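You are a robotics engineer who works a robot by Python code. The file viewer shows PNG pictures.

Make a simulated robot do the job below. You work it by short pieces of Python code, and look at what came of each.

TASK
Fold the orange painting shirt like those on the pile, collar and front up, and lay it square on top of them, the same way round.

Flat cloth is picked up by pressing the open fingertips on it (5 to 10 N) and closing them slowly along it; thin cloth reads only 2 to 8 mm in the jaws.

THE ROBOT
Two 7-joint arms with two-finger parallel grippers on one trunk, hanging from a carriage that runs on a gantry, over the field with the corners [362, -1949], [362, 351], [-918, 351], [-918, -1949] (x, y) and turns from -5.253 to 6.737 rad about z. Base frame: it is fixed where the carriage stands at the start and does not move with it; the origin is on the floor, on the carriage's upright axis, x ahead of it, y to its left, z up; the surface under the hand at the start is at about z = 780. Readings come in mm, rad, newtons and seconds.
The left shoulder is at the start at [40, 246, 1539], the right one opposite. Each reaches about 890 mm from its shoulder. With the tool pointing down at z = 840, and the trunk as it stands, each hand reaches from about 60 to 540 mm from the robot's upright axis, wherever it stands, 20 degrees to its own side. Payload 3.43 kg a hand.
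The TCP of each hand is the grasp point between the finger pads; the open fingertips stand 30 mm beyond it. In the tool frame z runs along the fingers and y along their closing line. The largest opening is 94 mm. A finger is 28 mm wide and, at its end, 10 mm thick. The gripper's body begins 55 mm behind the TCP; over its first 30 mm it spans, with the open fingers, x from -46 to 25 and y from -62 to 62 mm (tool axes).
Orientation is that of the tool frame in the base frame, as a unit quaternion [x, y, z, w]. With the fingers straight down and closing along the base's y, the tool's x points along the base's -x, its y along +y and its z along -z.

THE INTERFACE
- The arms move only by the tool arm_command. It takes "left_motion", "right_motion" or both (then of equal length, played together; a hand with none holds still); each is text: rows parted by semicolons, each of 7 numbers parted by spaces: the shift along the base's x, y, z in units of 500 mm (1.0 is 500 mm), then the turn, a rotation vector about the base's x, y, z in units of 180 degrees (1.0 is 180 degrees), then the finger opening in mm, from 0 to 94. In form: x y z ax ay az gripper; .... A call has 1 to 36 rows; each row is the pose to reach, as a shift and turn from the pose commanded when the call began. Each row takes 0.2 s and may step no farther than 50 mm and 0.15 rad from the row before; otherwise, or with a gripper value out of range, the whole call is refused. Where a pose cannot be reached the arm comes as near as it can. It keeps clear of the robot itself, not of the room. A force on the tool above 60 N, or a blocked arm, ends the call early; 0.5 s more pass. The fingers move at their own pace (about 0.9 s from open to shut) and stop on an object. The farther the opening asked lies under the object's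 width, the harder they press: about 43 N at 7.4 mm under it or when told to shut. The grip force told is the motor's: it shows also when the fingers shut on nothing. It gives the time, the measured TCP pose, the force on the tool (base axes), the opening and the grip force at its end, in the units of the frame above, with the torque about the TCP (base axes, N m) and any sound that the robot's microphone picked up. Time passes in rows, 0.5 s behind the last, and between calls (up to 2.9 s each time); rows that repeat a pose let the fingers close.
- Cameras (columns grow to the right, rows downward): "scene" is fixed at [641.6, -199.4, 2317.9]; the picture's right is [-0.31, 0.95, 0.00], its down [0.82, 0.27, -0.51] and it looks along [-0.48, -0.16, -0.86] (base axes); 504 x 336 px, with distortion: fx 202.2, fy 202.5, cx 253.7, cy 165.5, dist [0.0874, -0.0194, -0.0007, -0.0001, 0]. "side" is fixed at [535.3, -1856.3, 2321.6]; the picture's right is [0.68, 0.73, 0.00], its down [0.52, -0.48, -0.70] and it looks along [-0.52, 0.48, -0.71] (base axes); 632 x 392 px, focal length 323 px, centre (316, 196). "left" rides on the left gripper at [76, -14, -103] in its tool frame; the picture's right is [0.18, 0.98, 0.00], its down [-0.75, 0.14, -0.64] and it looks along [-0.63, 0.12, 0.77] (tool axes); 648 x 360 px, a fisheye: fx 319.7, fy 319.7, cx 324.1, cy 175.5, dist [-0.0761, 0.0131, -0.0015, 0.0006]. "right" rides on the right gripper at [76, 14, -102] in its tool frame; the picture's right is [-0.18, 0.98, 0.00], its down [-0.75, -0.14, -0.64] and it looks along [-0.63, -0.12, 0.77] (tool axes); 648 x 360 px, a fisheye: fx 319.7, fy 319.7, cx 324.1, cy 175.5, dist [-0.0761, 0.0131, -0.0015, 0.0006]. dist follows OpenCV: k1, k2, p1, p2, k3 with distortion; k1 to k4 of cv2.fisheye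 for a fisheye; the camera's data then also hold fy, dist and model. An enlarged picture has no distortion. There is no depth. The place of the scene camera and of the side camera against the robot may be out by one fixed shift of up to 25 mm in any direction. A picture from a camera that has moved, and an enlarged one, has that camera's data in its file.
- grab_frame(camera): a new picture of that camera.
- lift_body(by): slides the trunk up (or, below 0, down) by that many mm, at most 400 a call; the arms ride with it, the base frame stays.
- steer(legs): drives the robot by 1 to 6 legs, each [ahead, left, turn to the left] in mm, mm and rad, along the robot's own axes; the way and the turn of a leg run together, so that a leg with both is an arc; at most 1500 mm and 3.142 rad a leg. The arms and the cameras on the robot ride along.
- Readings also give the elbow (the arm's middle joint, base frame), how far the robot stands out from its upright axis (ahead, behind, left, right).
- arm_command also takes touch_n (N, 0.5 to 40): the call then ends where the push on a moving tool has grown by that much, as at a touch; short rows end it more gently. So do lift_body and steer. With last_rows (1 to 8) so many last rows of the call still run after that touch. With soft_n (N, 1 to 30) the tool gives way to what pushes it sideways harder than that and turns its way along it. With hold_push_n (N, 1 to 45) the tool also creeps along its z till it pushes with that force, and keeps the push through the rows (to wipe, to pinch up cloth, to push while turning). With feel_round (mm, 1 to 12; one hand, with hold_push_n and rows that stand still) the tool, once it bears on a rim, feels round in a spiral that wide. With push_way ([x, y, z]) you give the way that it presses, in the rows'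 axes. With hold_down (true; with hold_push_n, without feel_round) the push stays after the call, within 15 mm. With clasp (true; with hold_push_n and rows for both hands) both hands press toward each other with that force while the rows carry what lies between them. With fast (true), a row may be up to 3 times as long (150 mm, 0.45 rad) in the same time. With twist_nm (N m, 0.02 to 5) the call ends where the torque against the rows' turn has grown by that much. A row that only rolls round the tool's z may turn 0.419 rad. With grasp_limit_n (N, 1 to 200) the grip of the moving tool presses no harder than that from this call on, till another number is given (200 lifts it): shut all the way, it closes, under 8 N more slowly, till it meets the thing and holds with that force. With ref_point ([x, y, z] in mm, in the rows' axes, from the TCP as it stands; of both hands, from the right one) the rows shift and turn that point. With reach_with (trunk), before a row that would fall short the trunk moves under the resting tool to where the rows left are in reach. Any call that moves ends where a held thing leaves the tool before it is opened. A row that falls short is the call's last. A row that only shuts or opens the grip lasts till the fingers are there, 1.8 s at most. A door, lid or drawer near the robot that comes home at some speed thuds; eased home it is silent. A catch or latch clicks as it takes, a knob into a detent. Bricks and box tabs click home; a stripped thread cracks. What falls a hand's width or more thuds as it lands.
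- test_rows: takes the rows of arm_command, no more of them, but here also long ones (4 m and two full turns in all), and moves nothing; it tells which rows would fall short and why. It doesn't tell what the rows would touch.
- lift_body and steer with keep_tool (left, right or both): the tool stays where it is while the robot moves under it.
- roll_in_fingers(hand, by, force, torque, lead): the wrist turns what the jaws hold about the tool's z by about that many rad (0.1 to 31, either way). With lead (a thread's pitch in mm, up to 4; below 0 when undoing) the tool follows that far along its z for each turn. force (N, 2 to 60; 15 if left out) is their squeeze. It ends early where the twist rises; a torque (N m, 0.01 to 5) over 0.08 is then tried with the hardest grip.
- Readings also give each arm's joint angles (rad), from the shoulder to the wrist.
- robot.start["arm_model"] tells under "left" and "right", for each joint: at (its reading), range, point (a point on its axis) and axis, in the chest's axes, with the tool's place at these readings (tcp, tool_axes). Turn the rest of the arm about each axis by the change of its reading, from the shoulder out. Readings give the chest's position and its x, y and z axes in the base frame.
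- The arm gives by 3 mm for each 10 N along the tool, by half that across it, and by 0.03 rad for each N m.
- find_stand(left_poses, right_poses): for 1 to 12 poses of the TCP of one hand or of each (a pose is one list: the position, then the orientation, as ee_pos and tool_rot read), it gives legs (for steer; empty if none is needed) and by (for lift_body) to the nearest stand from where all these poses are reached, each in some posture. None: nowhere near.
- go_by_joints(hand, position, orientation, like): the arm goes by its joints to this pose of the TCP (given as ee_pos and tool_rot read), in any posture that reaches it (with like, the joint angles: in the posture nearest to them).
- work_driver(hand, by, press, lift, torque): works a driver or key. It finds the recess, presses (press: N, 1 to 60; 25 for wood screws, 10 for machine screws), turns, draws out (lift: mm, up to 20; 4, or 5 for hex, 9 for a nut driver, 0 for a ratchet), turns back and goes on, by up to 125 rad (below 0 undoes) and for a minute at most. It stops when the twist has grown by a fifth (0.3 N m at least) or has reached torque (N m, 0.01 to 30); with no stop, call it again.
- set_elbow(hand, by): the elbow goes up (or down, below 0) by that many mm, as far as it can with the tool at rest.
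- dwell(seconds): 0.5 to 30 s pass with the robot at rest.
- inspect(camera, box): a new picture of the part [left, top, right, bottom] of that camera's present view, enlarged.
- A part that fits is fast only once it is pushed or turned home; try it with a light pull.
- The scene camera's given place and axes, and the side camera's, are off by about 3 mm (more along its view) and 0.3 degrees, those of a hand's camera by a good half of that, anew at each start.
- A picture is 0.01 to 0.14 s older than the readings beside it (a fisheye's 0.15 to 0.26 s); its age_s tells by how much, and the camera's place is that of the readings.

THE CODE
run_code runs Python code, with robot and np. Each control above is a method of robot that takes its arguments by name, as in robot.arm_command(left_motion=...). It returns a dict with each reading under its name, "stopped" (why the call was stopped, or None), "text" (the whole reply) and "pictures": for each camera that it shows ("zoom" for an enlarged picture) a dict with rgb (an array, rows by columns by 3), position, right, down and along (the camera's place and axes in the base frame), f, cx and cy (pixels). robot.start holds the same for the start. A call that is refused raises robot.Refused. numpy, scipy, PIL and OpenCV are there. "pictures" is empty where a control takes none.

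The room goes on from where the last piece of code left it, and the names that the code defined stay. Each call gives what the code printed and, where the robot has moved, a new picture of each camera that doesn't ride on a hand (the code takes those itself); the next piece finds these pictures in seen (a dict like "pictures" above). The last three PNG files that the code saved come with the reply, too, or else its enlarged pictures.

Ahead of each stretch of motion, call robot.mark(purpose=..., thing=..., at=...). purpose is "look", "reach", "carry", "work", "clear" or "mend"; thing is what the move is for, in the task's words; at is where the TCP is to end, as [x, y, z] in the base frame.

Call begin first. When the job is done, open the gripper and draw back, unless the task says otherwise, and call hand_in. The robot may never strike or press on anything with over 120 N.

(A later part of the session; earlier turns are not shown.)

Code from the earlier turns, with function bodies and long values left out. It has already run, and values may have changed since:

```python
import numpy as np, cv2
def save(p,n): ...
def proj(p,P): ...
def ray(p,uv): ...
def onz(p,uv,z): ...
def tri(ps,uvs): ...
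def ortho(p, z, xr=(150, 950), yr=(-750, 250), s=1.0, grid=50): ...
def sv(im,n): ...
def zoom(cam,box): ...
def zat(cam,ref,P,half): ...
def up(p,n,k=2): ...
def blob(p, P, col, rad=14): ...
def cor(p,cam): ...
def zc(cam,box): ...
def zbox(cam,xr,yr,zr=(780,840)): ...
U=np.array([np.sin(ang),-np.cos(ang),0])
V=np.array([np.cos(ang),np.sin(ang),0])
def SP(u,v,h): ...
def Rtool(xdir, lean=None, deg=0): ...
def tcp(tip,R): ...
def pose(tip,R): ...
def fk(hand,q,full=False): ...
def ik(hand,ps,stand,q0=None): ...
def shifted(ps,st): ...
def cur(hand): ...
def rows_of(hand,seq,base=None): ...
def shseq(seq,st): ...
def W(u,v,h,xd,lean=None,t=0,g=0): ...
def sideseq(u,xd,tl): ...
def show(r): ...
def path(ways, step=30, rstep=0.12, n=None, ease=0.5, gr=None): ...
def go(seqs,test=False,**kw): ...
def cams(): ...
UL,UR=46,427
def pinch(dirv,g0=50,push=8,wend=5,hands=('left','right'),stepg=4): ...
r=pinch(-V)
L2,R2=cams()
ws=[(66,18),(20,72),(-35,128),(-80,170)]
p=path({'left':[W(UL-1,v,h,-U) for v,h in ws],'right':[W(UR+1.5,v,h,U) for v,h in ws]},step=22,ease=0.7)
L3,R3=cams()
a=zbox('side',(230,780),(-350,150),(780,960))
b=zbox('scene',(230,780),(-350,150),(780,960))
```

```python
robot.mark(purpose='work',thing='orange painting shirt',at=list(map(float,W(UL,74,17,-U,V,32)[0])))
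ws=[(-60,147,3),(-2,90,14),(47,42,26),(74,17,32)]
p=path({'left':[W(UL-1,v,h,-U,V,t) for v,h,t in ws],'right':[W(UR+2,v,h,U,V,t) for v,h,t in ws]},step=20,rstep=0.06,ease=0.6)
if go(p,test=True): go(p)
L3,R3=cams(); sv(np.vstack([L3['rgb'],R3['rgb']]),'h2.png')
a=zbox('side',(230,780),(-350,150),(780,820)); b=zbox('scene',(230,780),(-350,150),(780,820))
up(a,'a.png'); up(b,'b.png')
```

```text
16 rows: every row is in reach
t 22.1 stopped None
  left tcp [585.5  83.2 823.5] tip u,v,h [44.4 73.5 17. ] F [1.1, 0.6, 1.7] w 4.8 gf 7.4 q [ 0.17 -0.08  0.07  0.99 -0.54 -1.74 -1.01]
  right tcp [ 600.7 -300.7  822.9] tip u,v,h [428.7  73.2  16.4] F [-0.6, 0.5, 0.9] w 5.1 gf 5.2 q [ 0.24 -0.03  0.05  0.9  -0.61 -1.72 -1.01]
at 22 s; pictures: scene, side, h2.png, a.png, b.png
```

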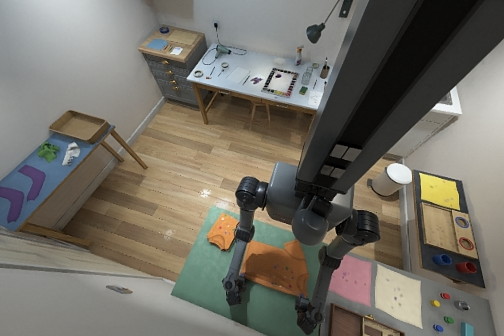

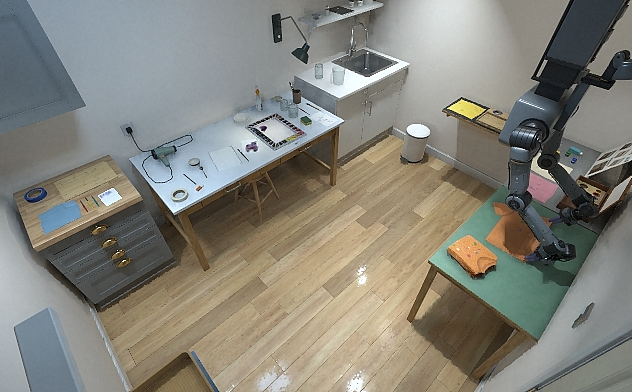

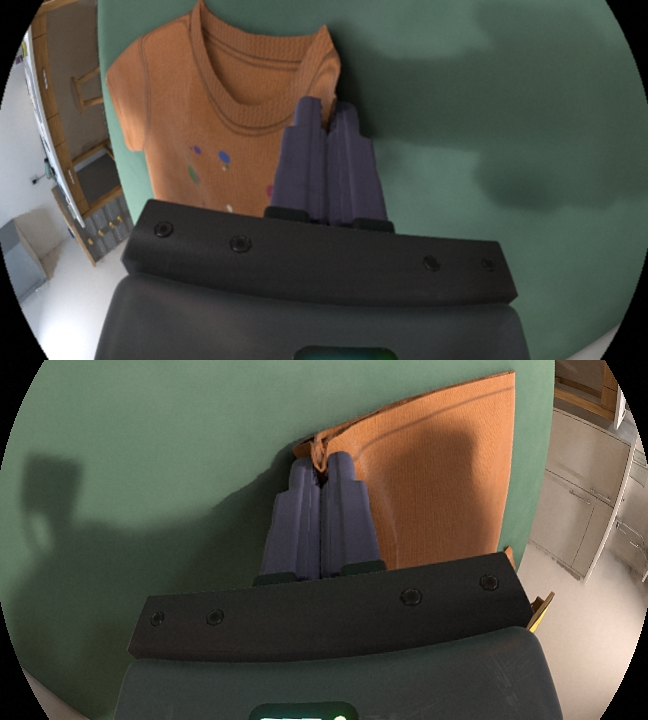

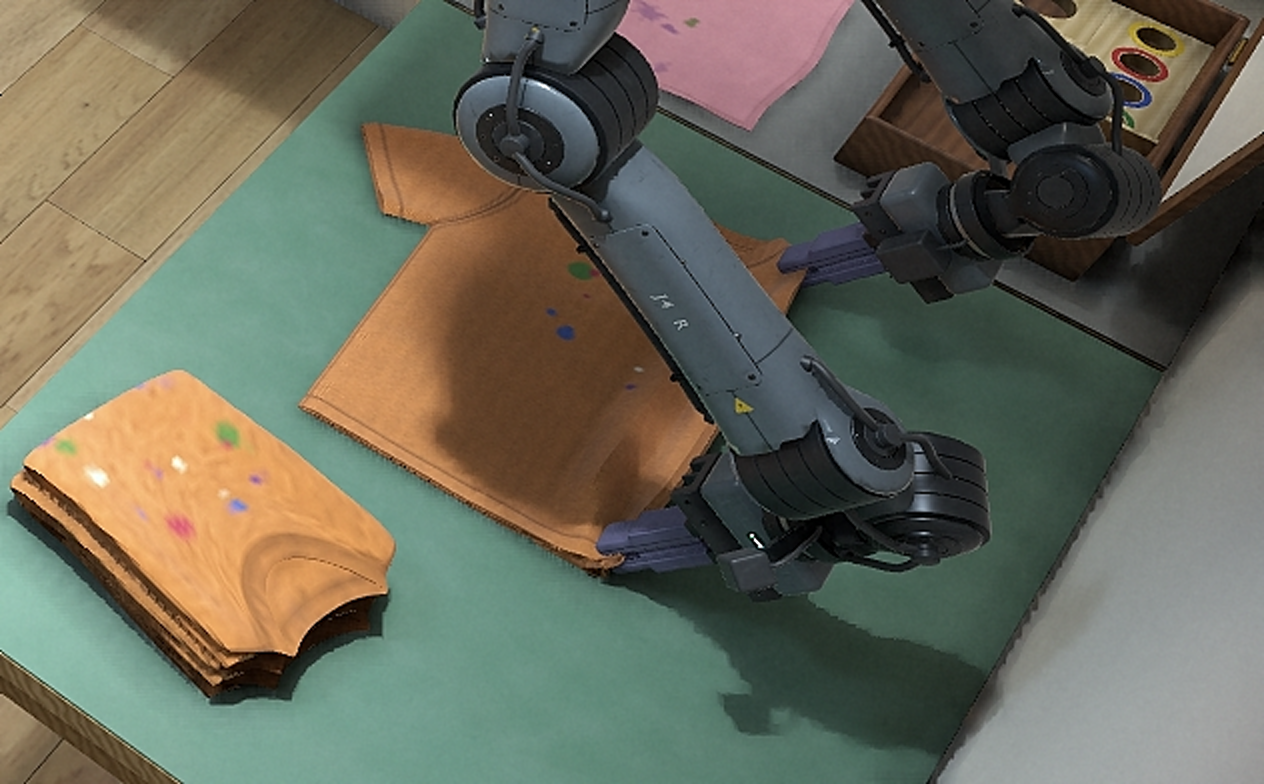

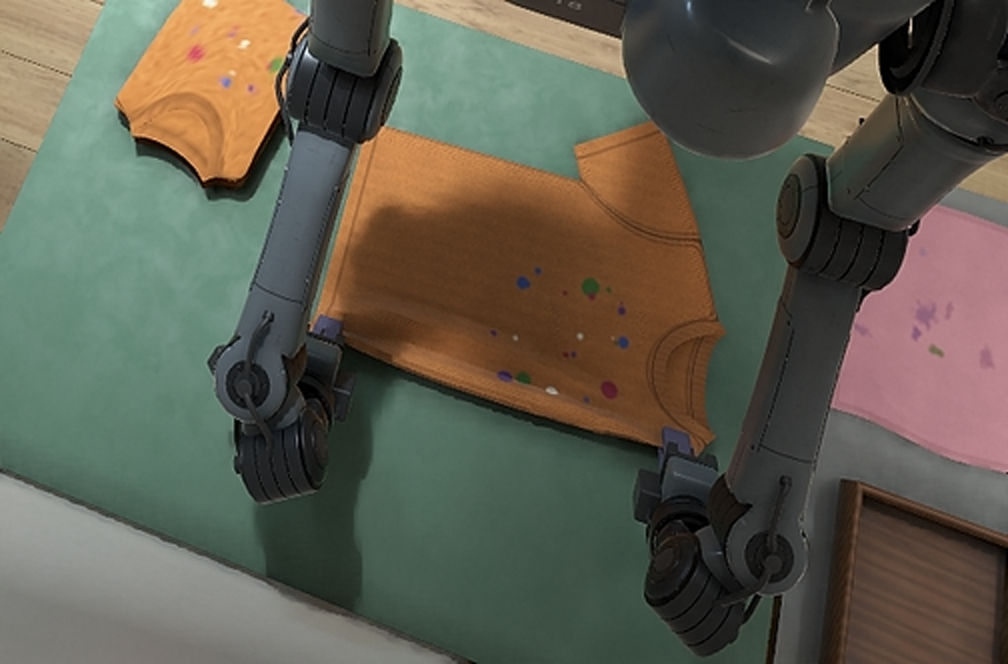

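```python
a=zoom('right',[270,10,430,130]); up(a,'a.png',1.5)
b=zbox('side',(500,640),(-350,-280),(780,820)); up(b,'b.png',1.5)
c=zoom('left',[250,0,390,130]); up(c,'c.png',1.2)
```

```text
at 22 s; pictures: a.png, b.png, c.png
```

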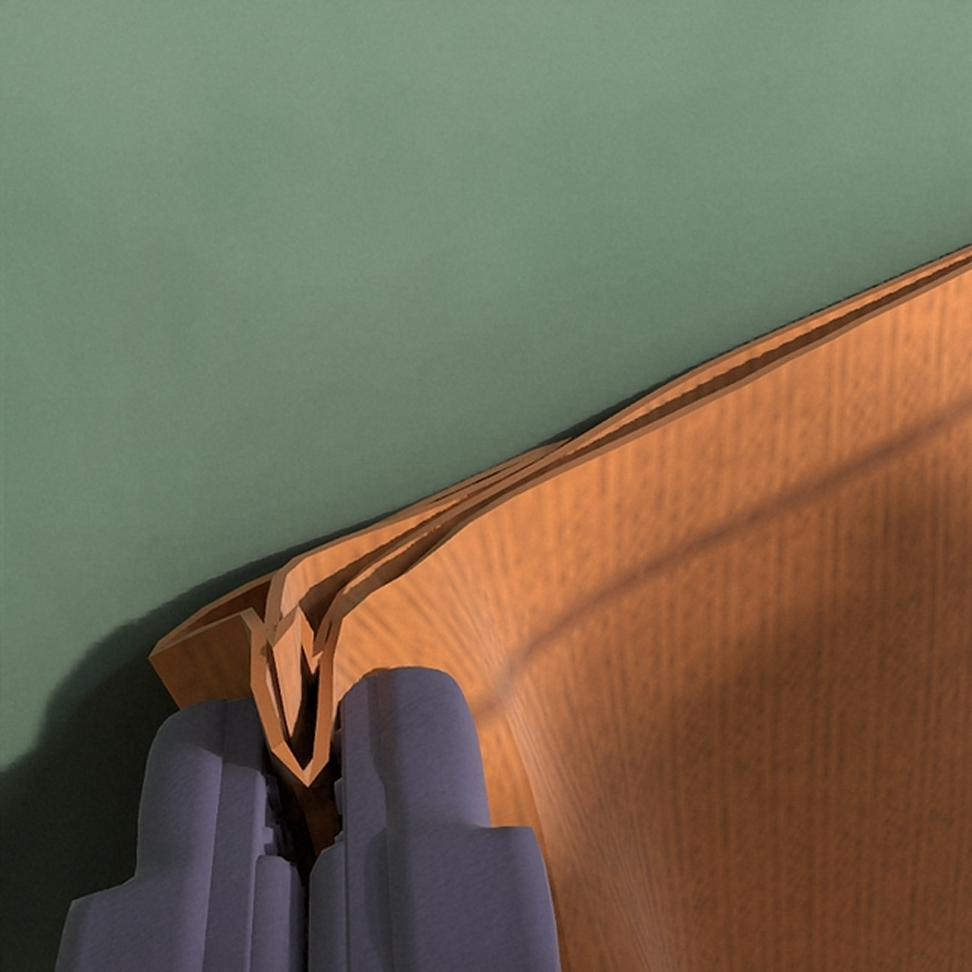

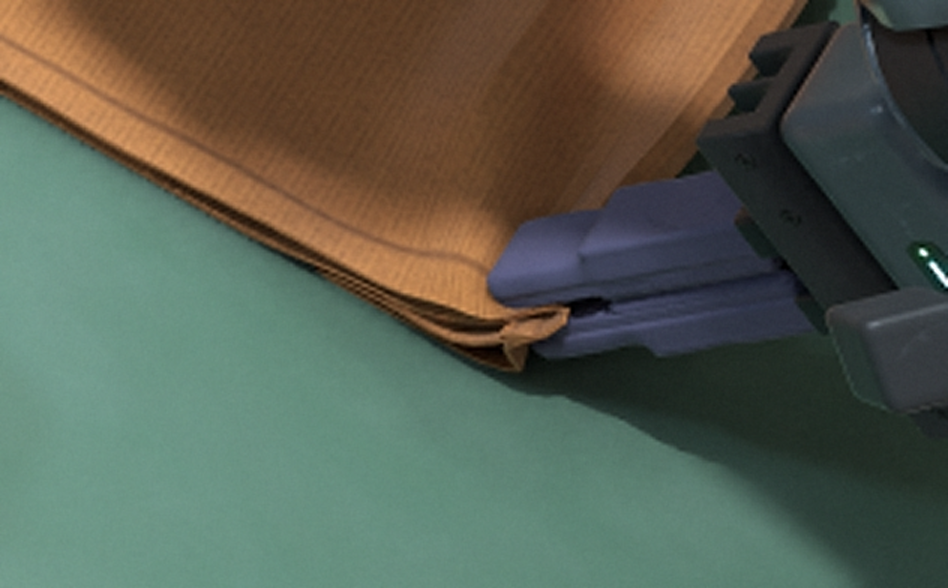

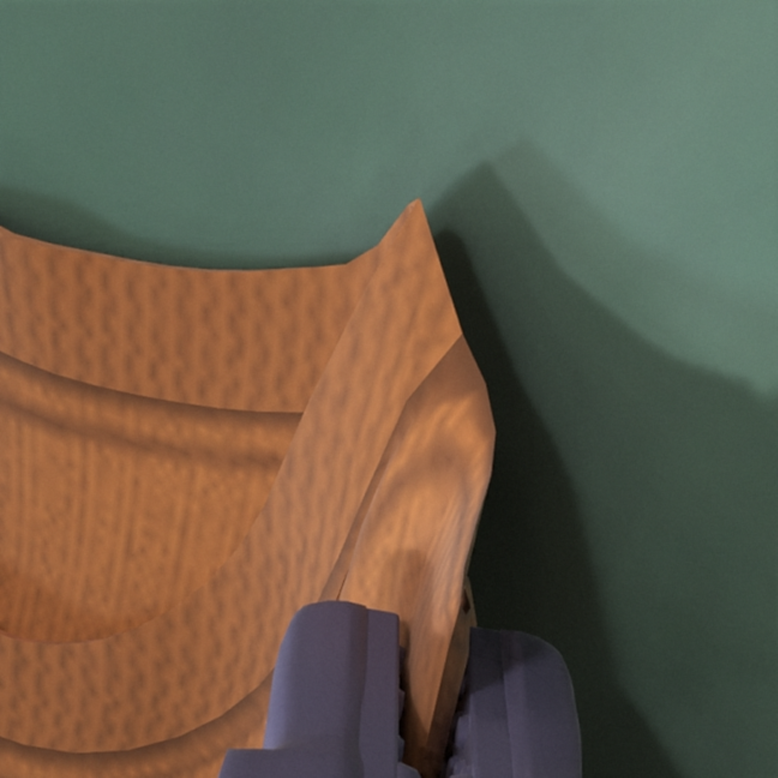

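```python
robot.mark(purpose='clear',thing='orange painting shirt',at=list(map(float,W(UL,104,58,-U,V,26)[0])))
def both(ws,lean,ul=None,ur=None):
    return {'left':[W(UL if ul is None else ul,v,h,-U,lean,t,g) for v,h,t,g in ws],'right':[W(UR if ur is None else ur,v,h,U,lean,t,g) for v,h,t,g in ws]}
p=both([(74,17,32,14),(75,17.5,32,24),(77,18.5,32,28),(82,21,32,28),(90,27,32,28),(98,36,31,30),(103,47,29,34),(104,58,26,38)],V,UL-1.5,UR+1.7)
if go(p,test=True): go(p)
L3,R3=cams(); sv(np.vstack([L3['rgb'],R3['rgb']]),'h2.png')
b=zbox('scene',(230,780),(-350,150),(780,800)); sv(ortho(b,788,(220,680),(-360,160),1.8,grid=25),'o1.png')
```

```text
8 rows: every row is in reach
t 24.8 stopped None
  left tcp [613.7  83.8 865.6] tip u,v,h [ 44.9 104.1  57.8] F [0.4, -0.7, 1.4] w 37.8 gf 0.0 q [ 0.14 -0.11  0.11  1.18 -0.57 -1.82 -1.  ]
  right tcp [ 629.3 -299.9  865.8] tip u,v,h [428.9 104.5  57.9] F [0.8, 0.3, -2.0] w 38.1 gf 0.0 q [ 0.2  -0.07  0.11  1.11 -0.66 -1.8  -1.  ]
at 25 s; pictures: scene, side, h2.png, o1.png
```

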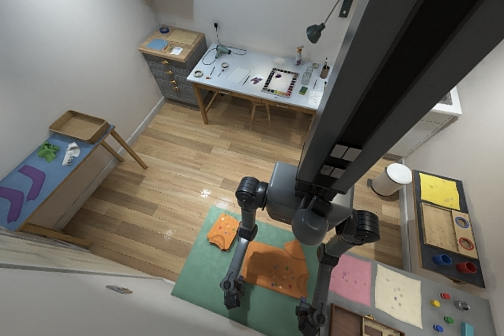

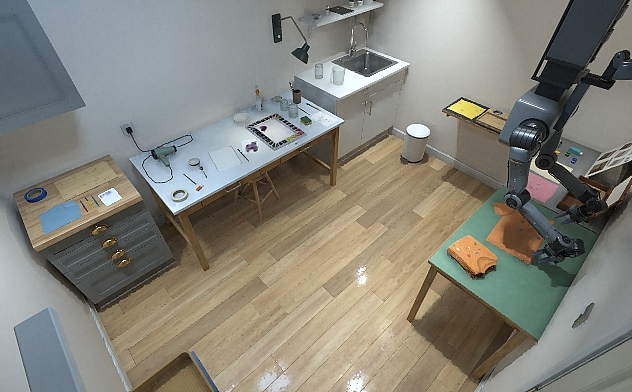

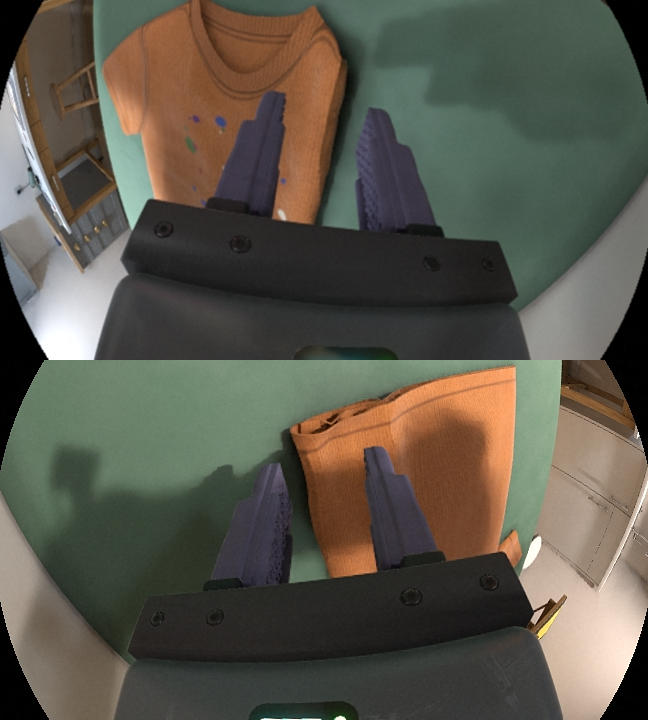

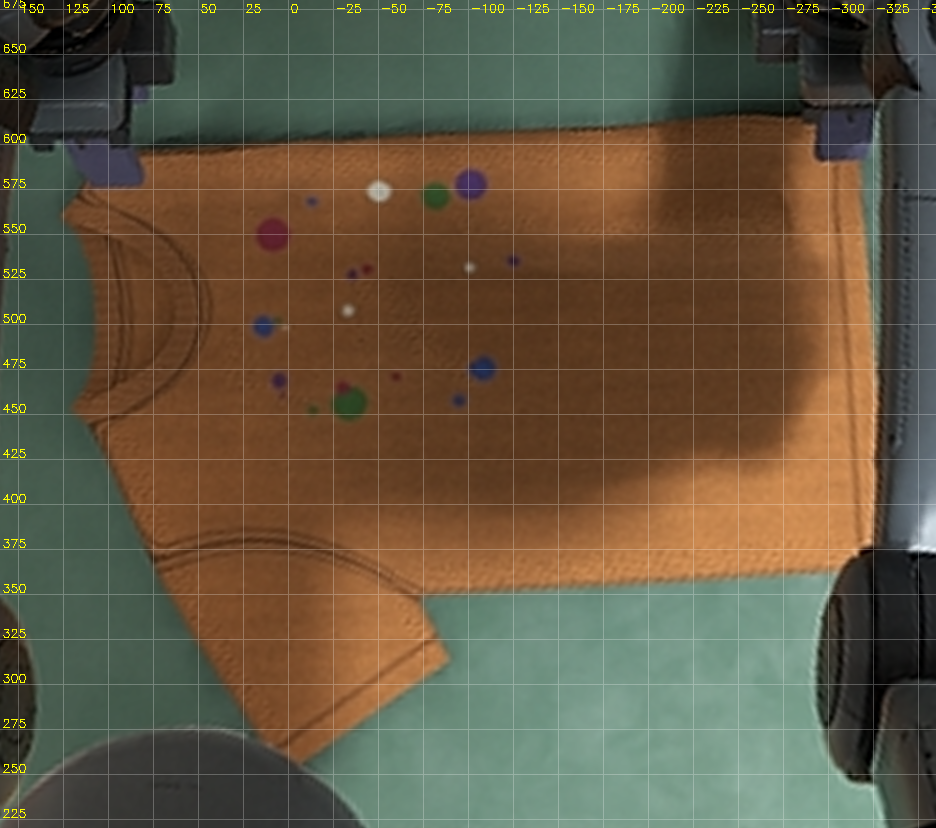

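```python
N0=np.array([503.8,123.,0]); ang=np.radians(3.2)
U=np.array([np.sin(ang),-np.cos(ang),0]); V=np.array([np.cos(ang),np.sin(ang),0])
UL,UR=47,425
robot.mark(purpose='reach',thing='orange painting shirt',at=list(map(float,SP(UL,-94,32))))
p=both([(50,72,18,44),(-40,66,5,50),(-94,38,0,50)],V)
p=path(p,step=32,rstep=0.1,ease=0.5,gr={'left':38,'right':38})
if go(p,test=True): go(p)
L4,R4=cams(); sv(np.vstack([L4['rgb'],R4['rgb']]),'h2.png')
sv(np.hstack([ortho(L4,786,(240,640),(-150,170),1.8,grid=25),ortho(R4,786,(240,640),(-380,-60),1.8,grid=25)]),'o1.png')
print(SP(UL,-94,0),SP(UR,-94,0))
```

```text
9 rows: every row is in reach
t 27.0 stopped None
  left tcp [412.3  71.4 849.3] tip u,v,h [ 46.2 -94.1  38.3] F [0.9, 1.0, 1.9] w 50.9 gf 0.1 q [-0.48  0.48 -0.56  1.88 -0.28 -1.21 -0.54]
  right tcp [ 433.4 -306.3  849.1] tip u,v,h [424.8 -94.3  38.1] F [1.6, 0.0, -0.1] w 51.2 gf 0.0 q [-0.51  0.43 -0.37  1.86 -0.46 -1.19 -0.66]
[412.5701789   70.82606261 781.        ] [ 433.67070779 -306.58454625  781.        ]
at 27 s; pictures: scene, side, h2.png, o1.png
```

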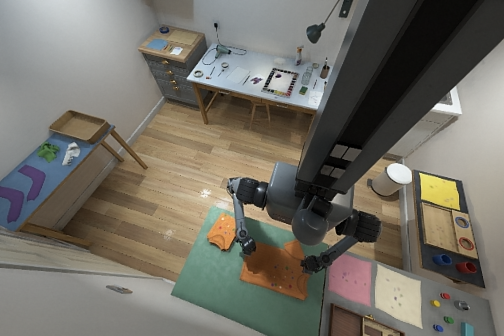

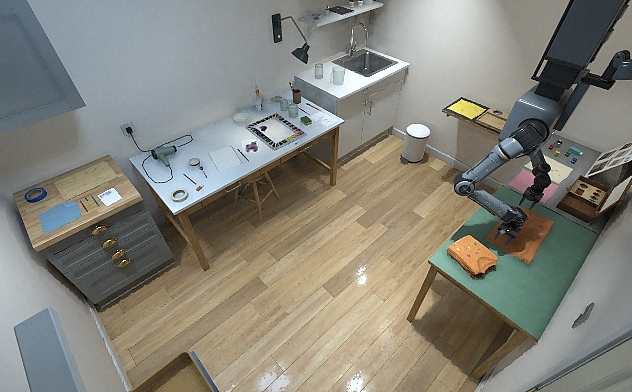

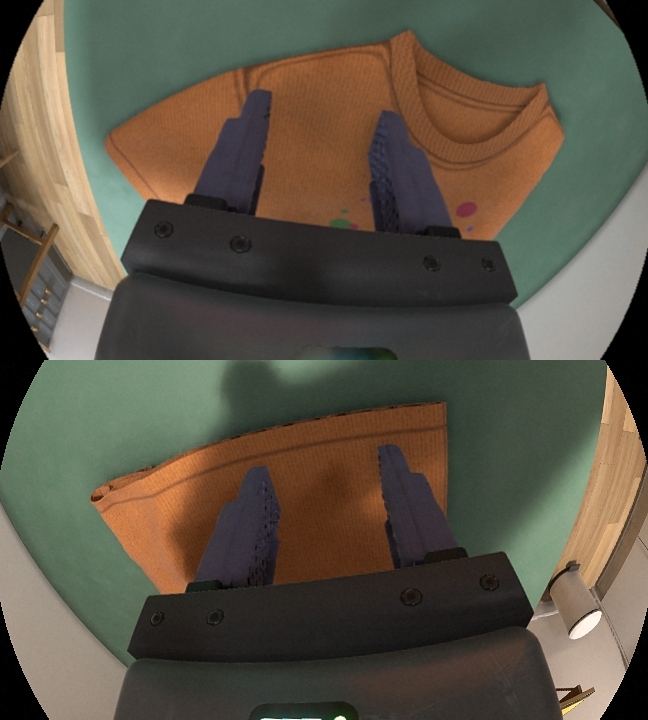

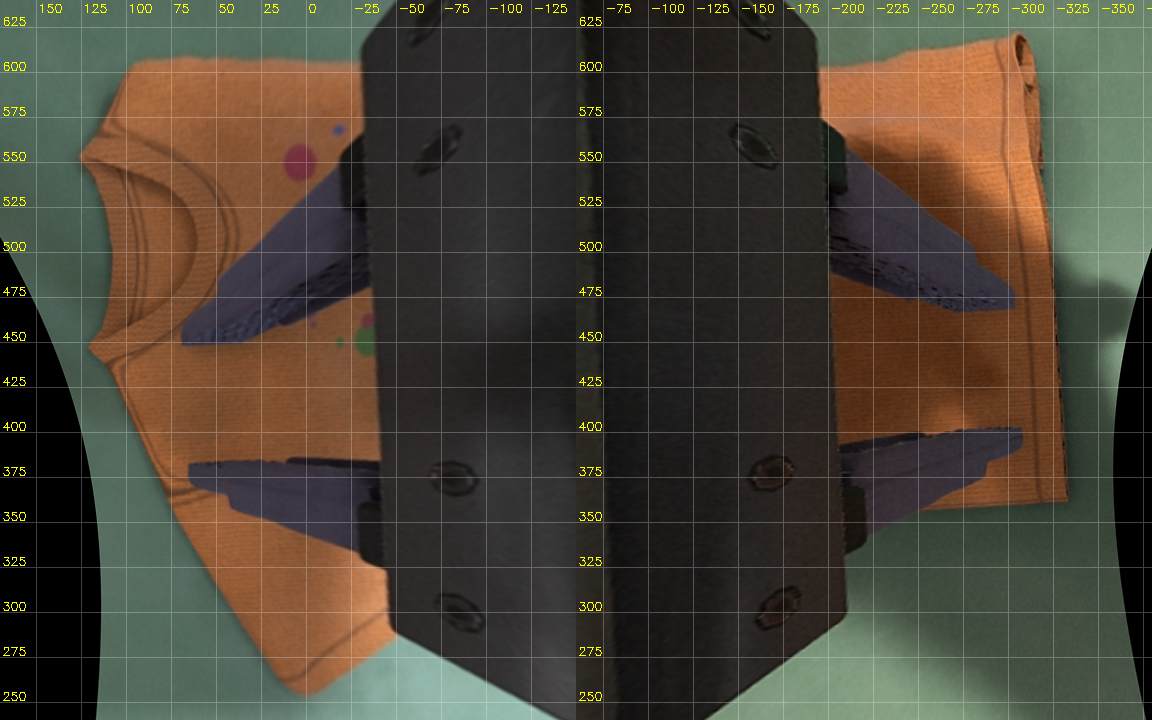

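```python
p=path({'left':[W(UL,-95,4.5,-U,g=50)],'right':[W(UR,-94,4.5,U,g=50)]},n=4,ease=0.8)
go(p)
p={hd:[(*cur(hd),50)]*6 for hd in ('left','right')}
r=go(p,hold_push_n=8)
if min(r['left_ft_force'][2],r['right_ft_force'][2])>5.5:
    robot.mark(purpose='work',thing='orange painting shirt',at=list(map(float,SP(UL,-73,32))))
    r=pinch(V)
L2,R2=cams()
a=zoom('left',[200,20,440,200]); b=zoom('right',[210,20,450,200])
sv(np.hstack([a['rgb'],b['rgb']]),'h.png'); sv(np.vstack([L2['rgb'],R2['rgb']]),'h2.png')
```

```text
t 28.9 stopped None
  left tcp [412.3  70.5 815.5] tip u,v,h [ 47.5 -94.3   4.5] F [-0.3, -0.3, 2.2] w 49.9 gf 0.1 q [-0.43  0.46 -0.6   1.75 -0.25 -1.12 -0.55]
  right tcp [ 433.7 -306.7  815.4] tip u,v,h [425.2 -94.    4.4] F [0.6, 0.2, 0.0] w 50.2 gf 0.1 q [-0.44  0.45 -0.45  1.74 -0.38 -1.11 -0.68]
t 30.5 stopped None
  left tcp [412.1  70.1 812.4] tip u,v,h [ 47.9 -94.5   1.4] F [-0.8, -0.2, 6.3] w 49.9 gf 0.0 q [-0.42  0.47 -0.61  1.74 -0.24 -1.11 -0.55]
  right tcp [ 434.3 -306.5  812.5] tip u,v,h [425.1 -93.4   1.5] F [-1.4, -1.3, 9.7] w 49.9 gf 0.0 q [-0.44  0.45 -0.46  1.72 -0.37 -1.1  -0.68]
t 33.7 stopped None
  left tcp [434.1  71.1 812.4] tip u,v,h [ 48.3 -72.5   1.4] F [-2.0, -0.4, 8.4] w 4.8 gf 10.1 q [-0.39  0.43 -0.56  1.71 -0.31 -1.13 -0.55]
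  right tcp [ 456.3 -305.   812.6] tip u,v,h [424.8 -71.3   1.6] F [-2.8, 0.0, 9.6] w 5.1 gf 5.3 q [-0.39  0.42 -0.43  1.69 -0.42 -1.12 -0.68]
at 34 s; pictures: scene, side, h.png, h2.png
```

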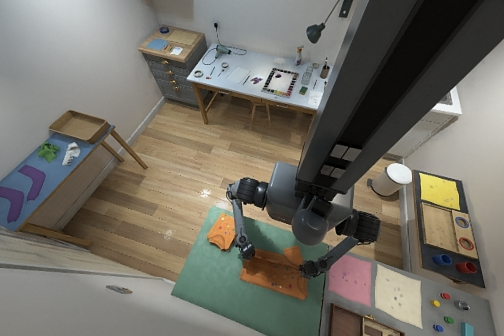

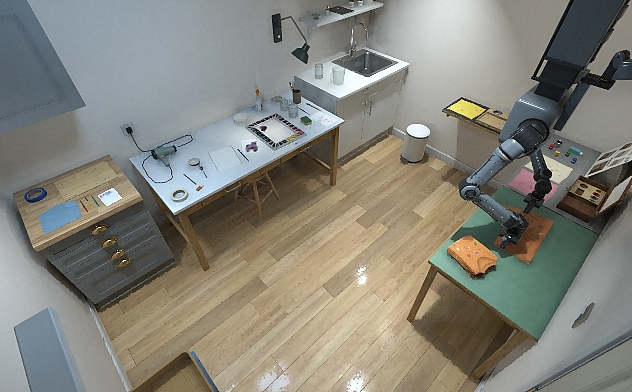

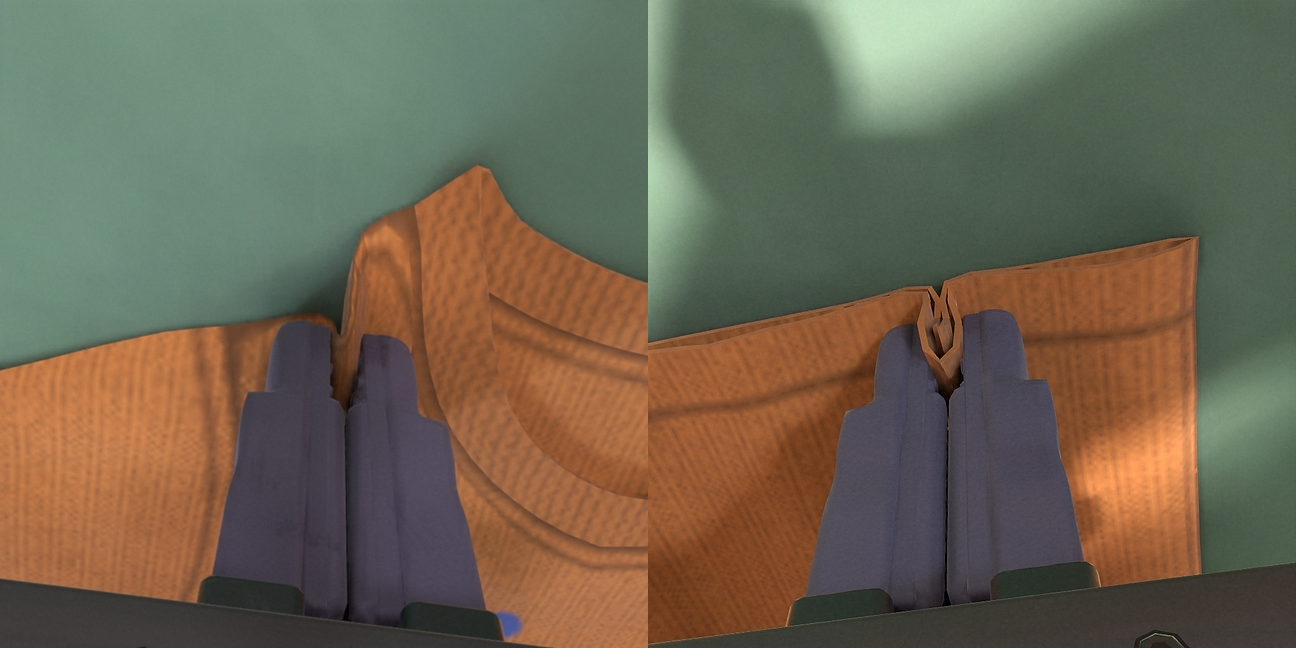

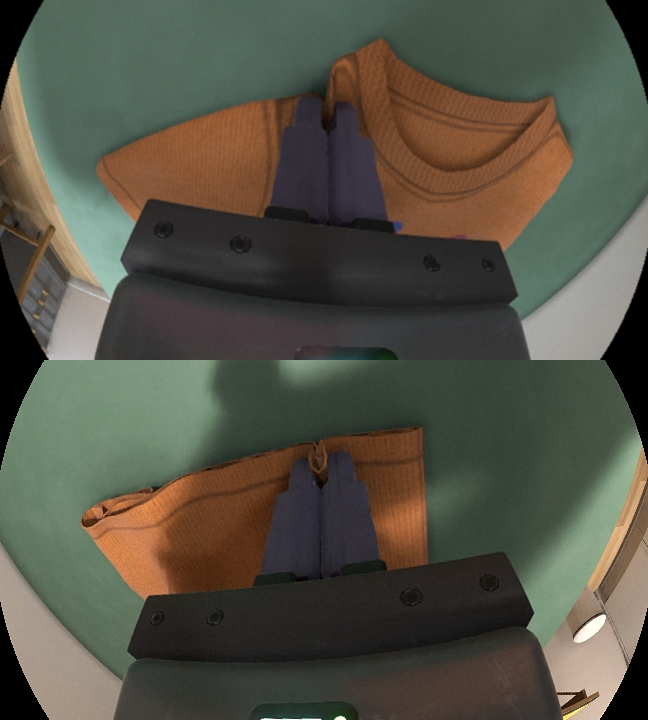

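```python
robot.mark(purpose='work',thing='orange painting shirt',at=list(map(float,SP(UL,74,190))))
ws=[(-64,19),(-17,72),(35,126),(73,162)]
p=path({'left':[W(UL-0.5,v,h,-U) for v,h in ws],'right':[W(UR+1.5,v,h,U) for v,h in ws]},step=21,ease=0.7)
if go(p,test=True): go(p)
L3,R3=cams(); sv(np.vstack([L3['rgb'],R3['rgb']]),'h2.png')
a=zbox('side',(330,680),(-350,150),(780,960)); b=zbox('scene',(330,680),(-350,150),(780,960))
up(a,'a.png'); up(b,'b.png')
```

```text
14 rows: every row is in reach
t 37.0 stopped None
  left tcp [578.9  80.8 970.8] tip u,v,h [ 46.1  72.7 159.8] F [0.0, -1.5, 2.0] w 4.8 gf 9.7 q [-0.25 -0.1   0.03  1.95 -0.71 -1.73 -0.86]
  right tcp [ 600.1 -298.9  970.7] tip u,v,h [426.6  72.5 159.7] F [-0.8, 0.7, -1.4] w 5.1 gf 5.5 q [-0.16 -0.18  0.18  1.88 -0.91 -1.76 -0.93]
at 38 s; pictures: scene, side, h2.png, a.png, b.png
```

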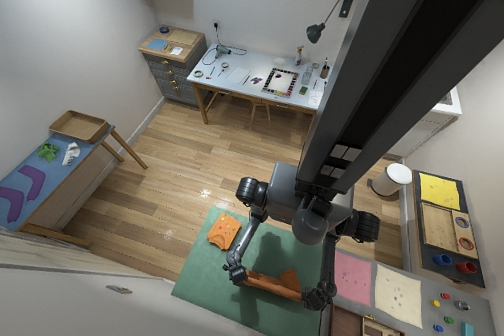

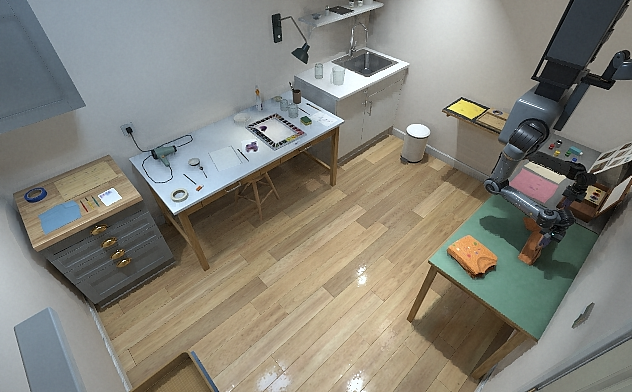

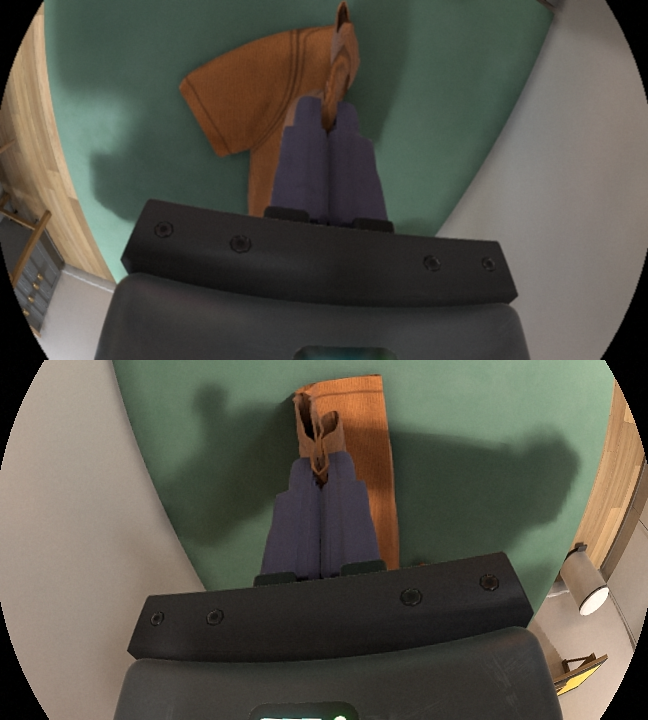

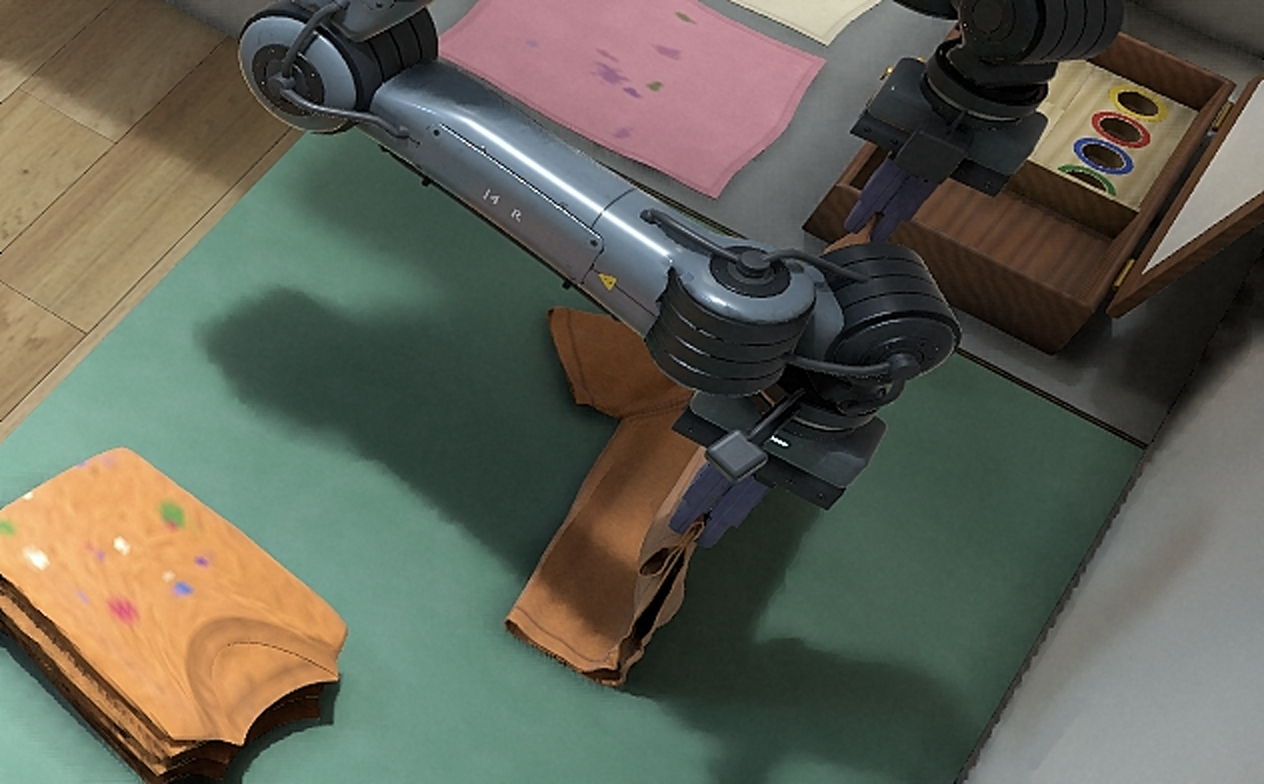

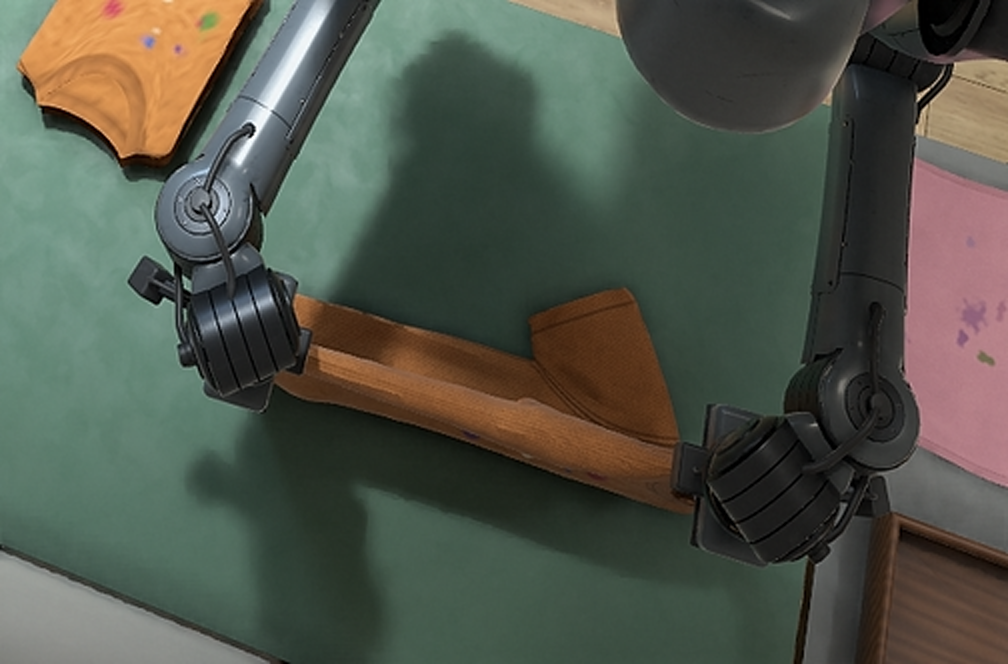

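```python
robot.mark(purpose='work',thing='orange painting shirt',at=list(map(float,W(UL,-68,18,-U,-V,32)[0])))
ws=[(52,141,3,0),(1,88,14,1),(-43,43,26,3),(-69,18,32,4)]
p=path({'left':[W(UL-0.5,v,h,-U,-V,t) for v,h,t,d in ws],'right':[W(UR+1.5,v+d,h,U,-V,t) for v,h,t,d in ws]},step=19,rstep=0.06,ease=0.6)
if go(p,test=True): go(p)
L3,R3=cams(); sv(np.vstack([L3['rgb'],R3['rgb']]),'h2.png')
a=zbox('side',(380,660),(-350,150),(780,820)); b=zbox('scene',(330,680),(-350,150),(780,820))
up(a,'a.png'); sv(ortho(b,792,(350,680),(-360,160),1.8,grid=25),'o1.png')
```

```text
15 rows: every row is in reach
t 41.9 stopped None
  left tcp [422.2  73.  824.5] tip u,v,h [ 45.4 -68.4  18. ] F [2.0, -0.3, 1.8] w 4.8 gf 8.7 q [-0.14  0.65 -1.46  1.67  0.92 -0.74 -0.77]
  right tcp [ 447.2 -307.7  824.5] tip u,v,h [426.6 -64.6  18.1] F [0.8, 0.0, 0.6] w 5.1 gf 5.2 q [-0.38  0.68 -1.01  1.72  0.6  -0.57 -0.91]
at 42 s; pictures: scene, side, h2.png, a.png, o1.png
```

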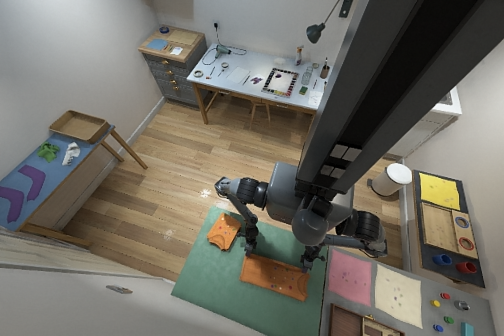

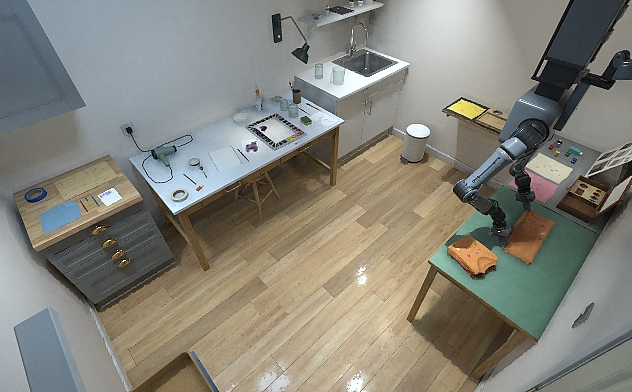

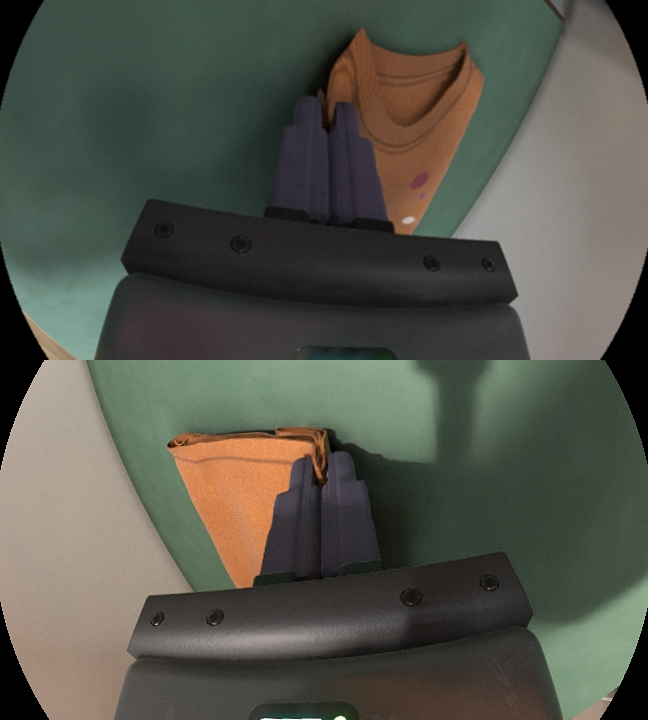

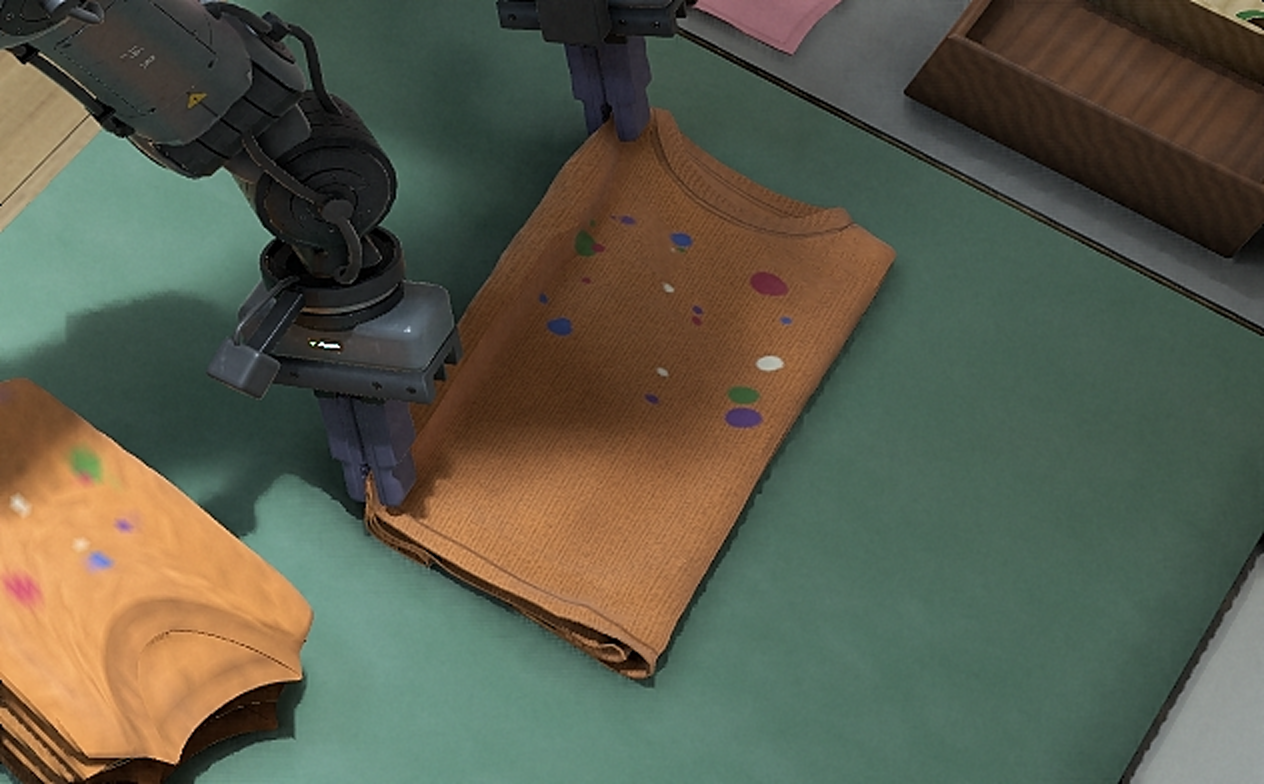

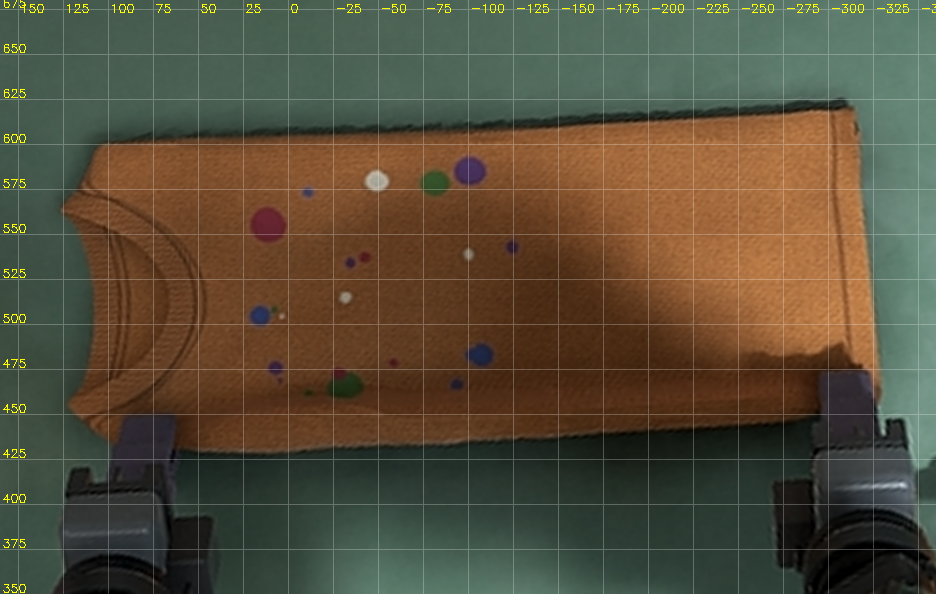

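```python
robot.mark(purpose='clear',thing='orange painting shirt',at=list(map(float,W(UL,-100,62,-U,-V,24)[0])))
ws=[(69,18,32,14),(70,18.5,32,24),(72,19.5,32,28),(77,22,32,28),(85,28,32,28),(93,37,31,30),(98,49,28,34),(100,62,24,38)]
p={'left':[W(UL-1.3,-v,h,-U,-V,t,g) for v,h,t,g in ws],'right':[W(UR+1.6,-v+4,h,U,-V,t,g) for v,h,t,g in ws]}
if go(p,test=True): go(p)
L3,R3=cams(); sv(np.vstack([L3['rgb'],R3['rgb']]),'h2.png')
a=zbox('side',(380,660),(-350,150),(780,820)); b=zbox('scene',(330,680),(-350,150),(780,820))
up(a,'a.png'); sv(ortho(b,793,(350,680),(-360,160),1.8,grid=25),'o1.png')
```

```text
8 rows: every row is in reach
t 44.2 stopped None
  left tcp [393.8  71.  870.1] tip u,v,h [  45.9 -100.4   61.7] F [0.3, 0.6, 2.0] w 37.8 gf 0.1 q [-0.18  0.74 -1.45  1.9   0.93 -0.91 -0.85]
  right tcp [ 419.7 -309.4  870.8] tip u,v,h [427.3 -95.8  62.4] F [1.4, -1.3, 0.3] w 38.1 gf 0.0 q [-0.45  0.78 -0.99  1.95  0.58 -0.8  -0.94]
at 44 s; pictures: scene, side, h2.png, a.png, o1.png
```

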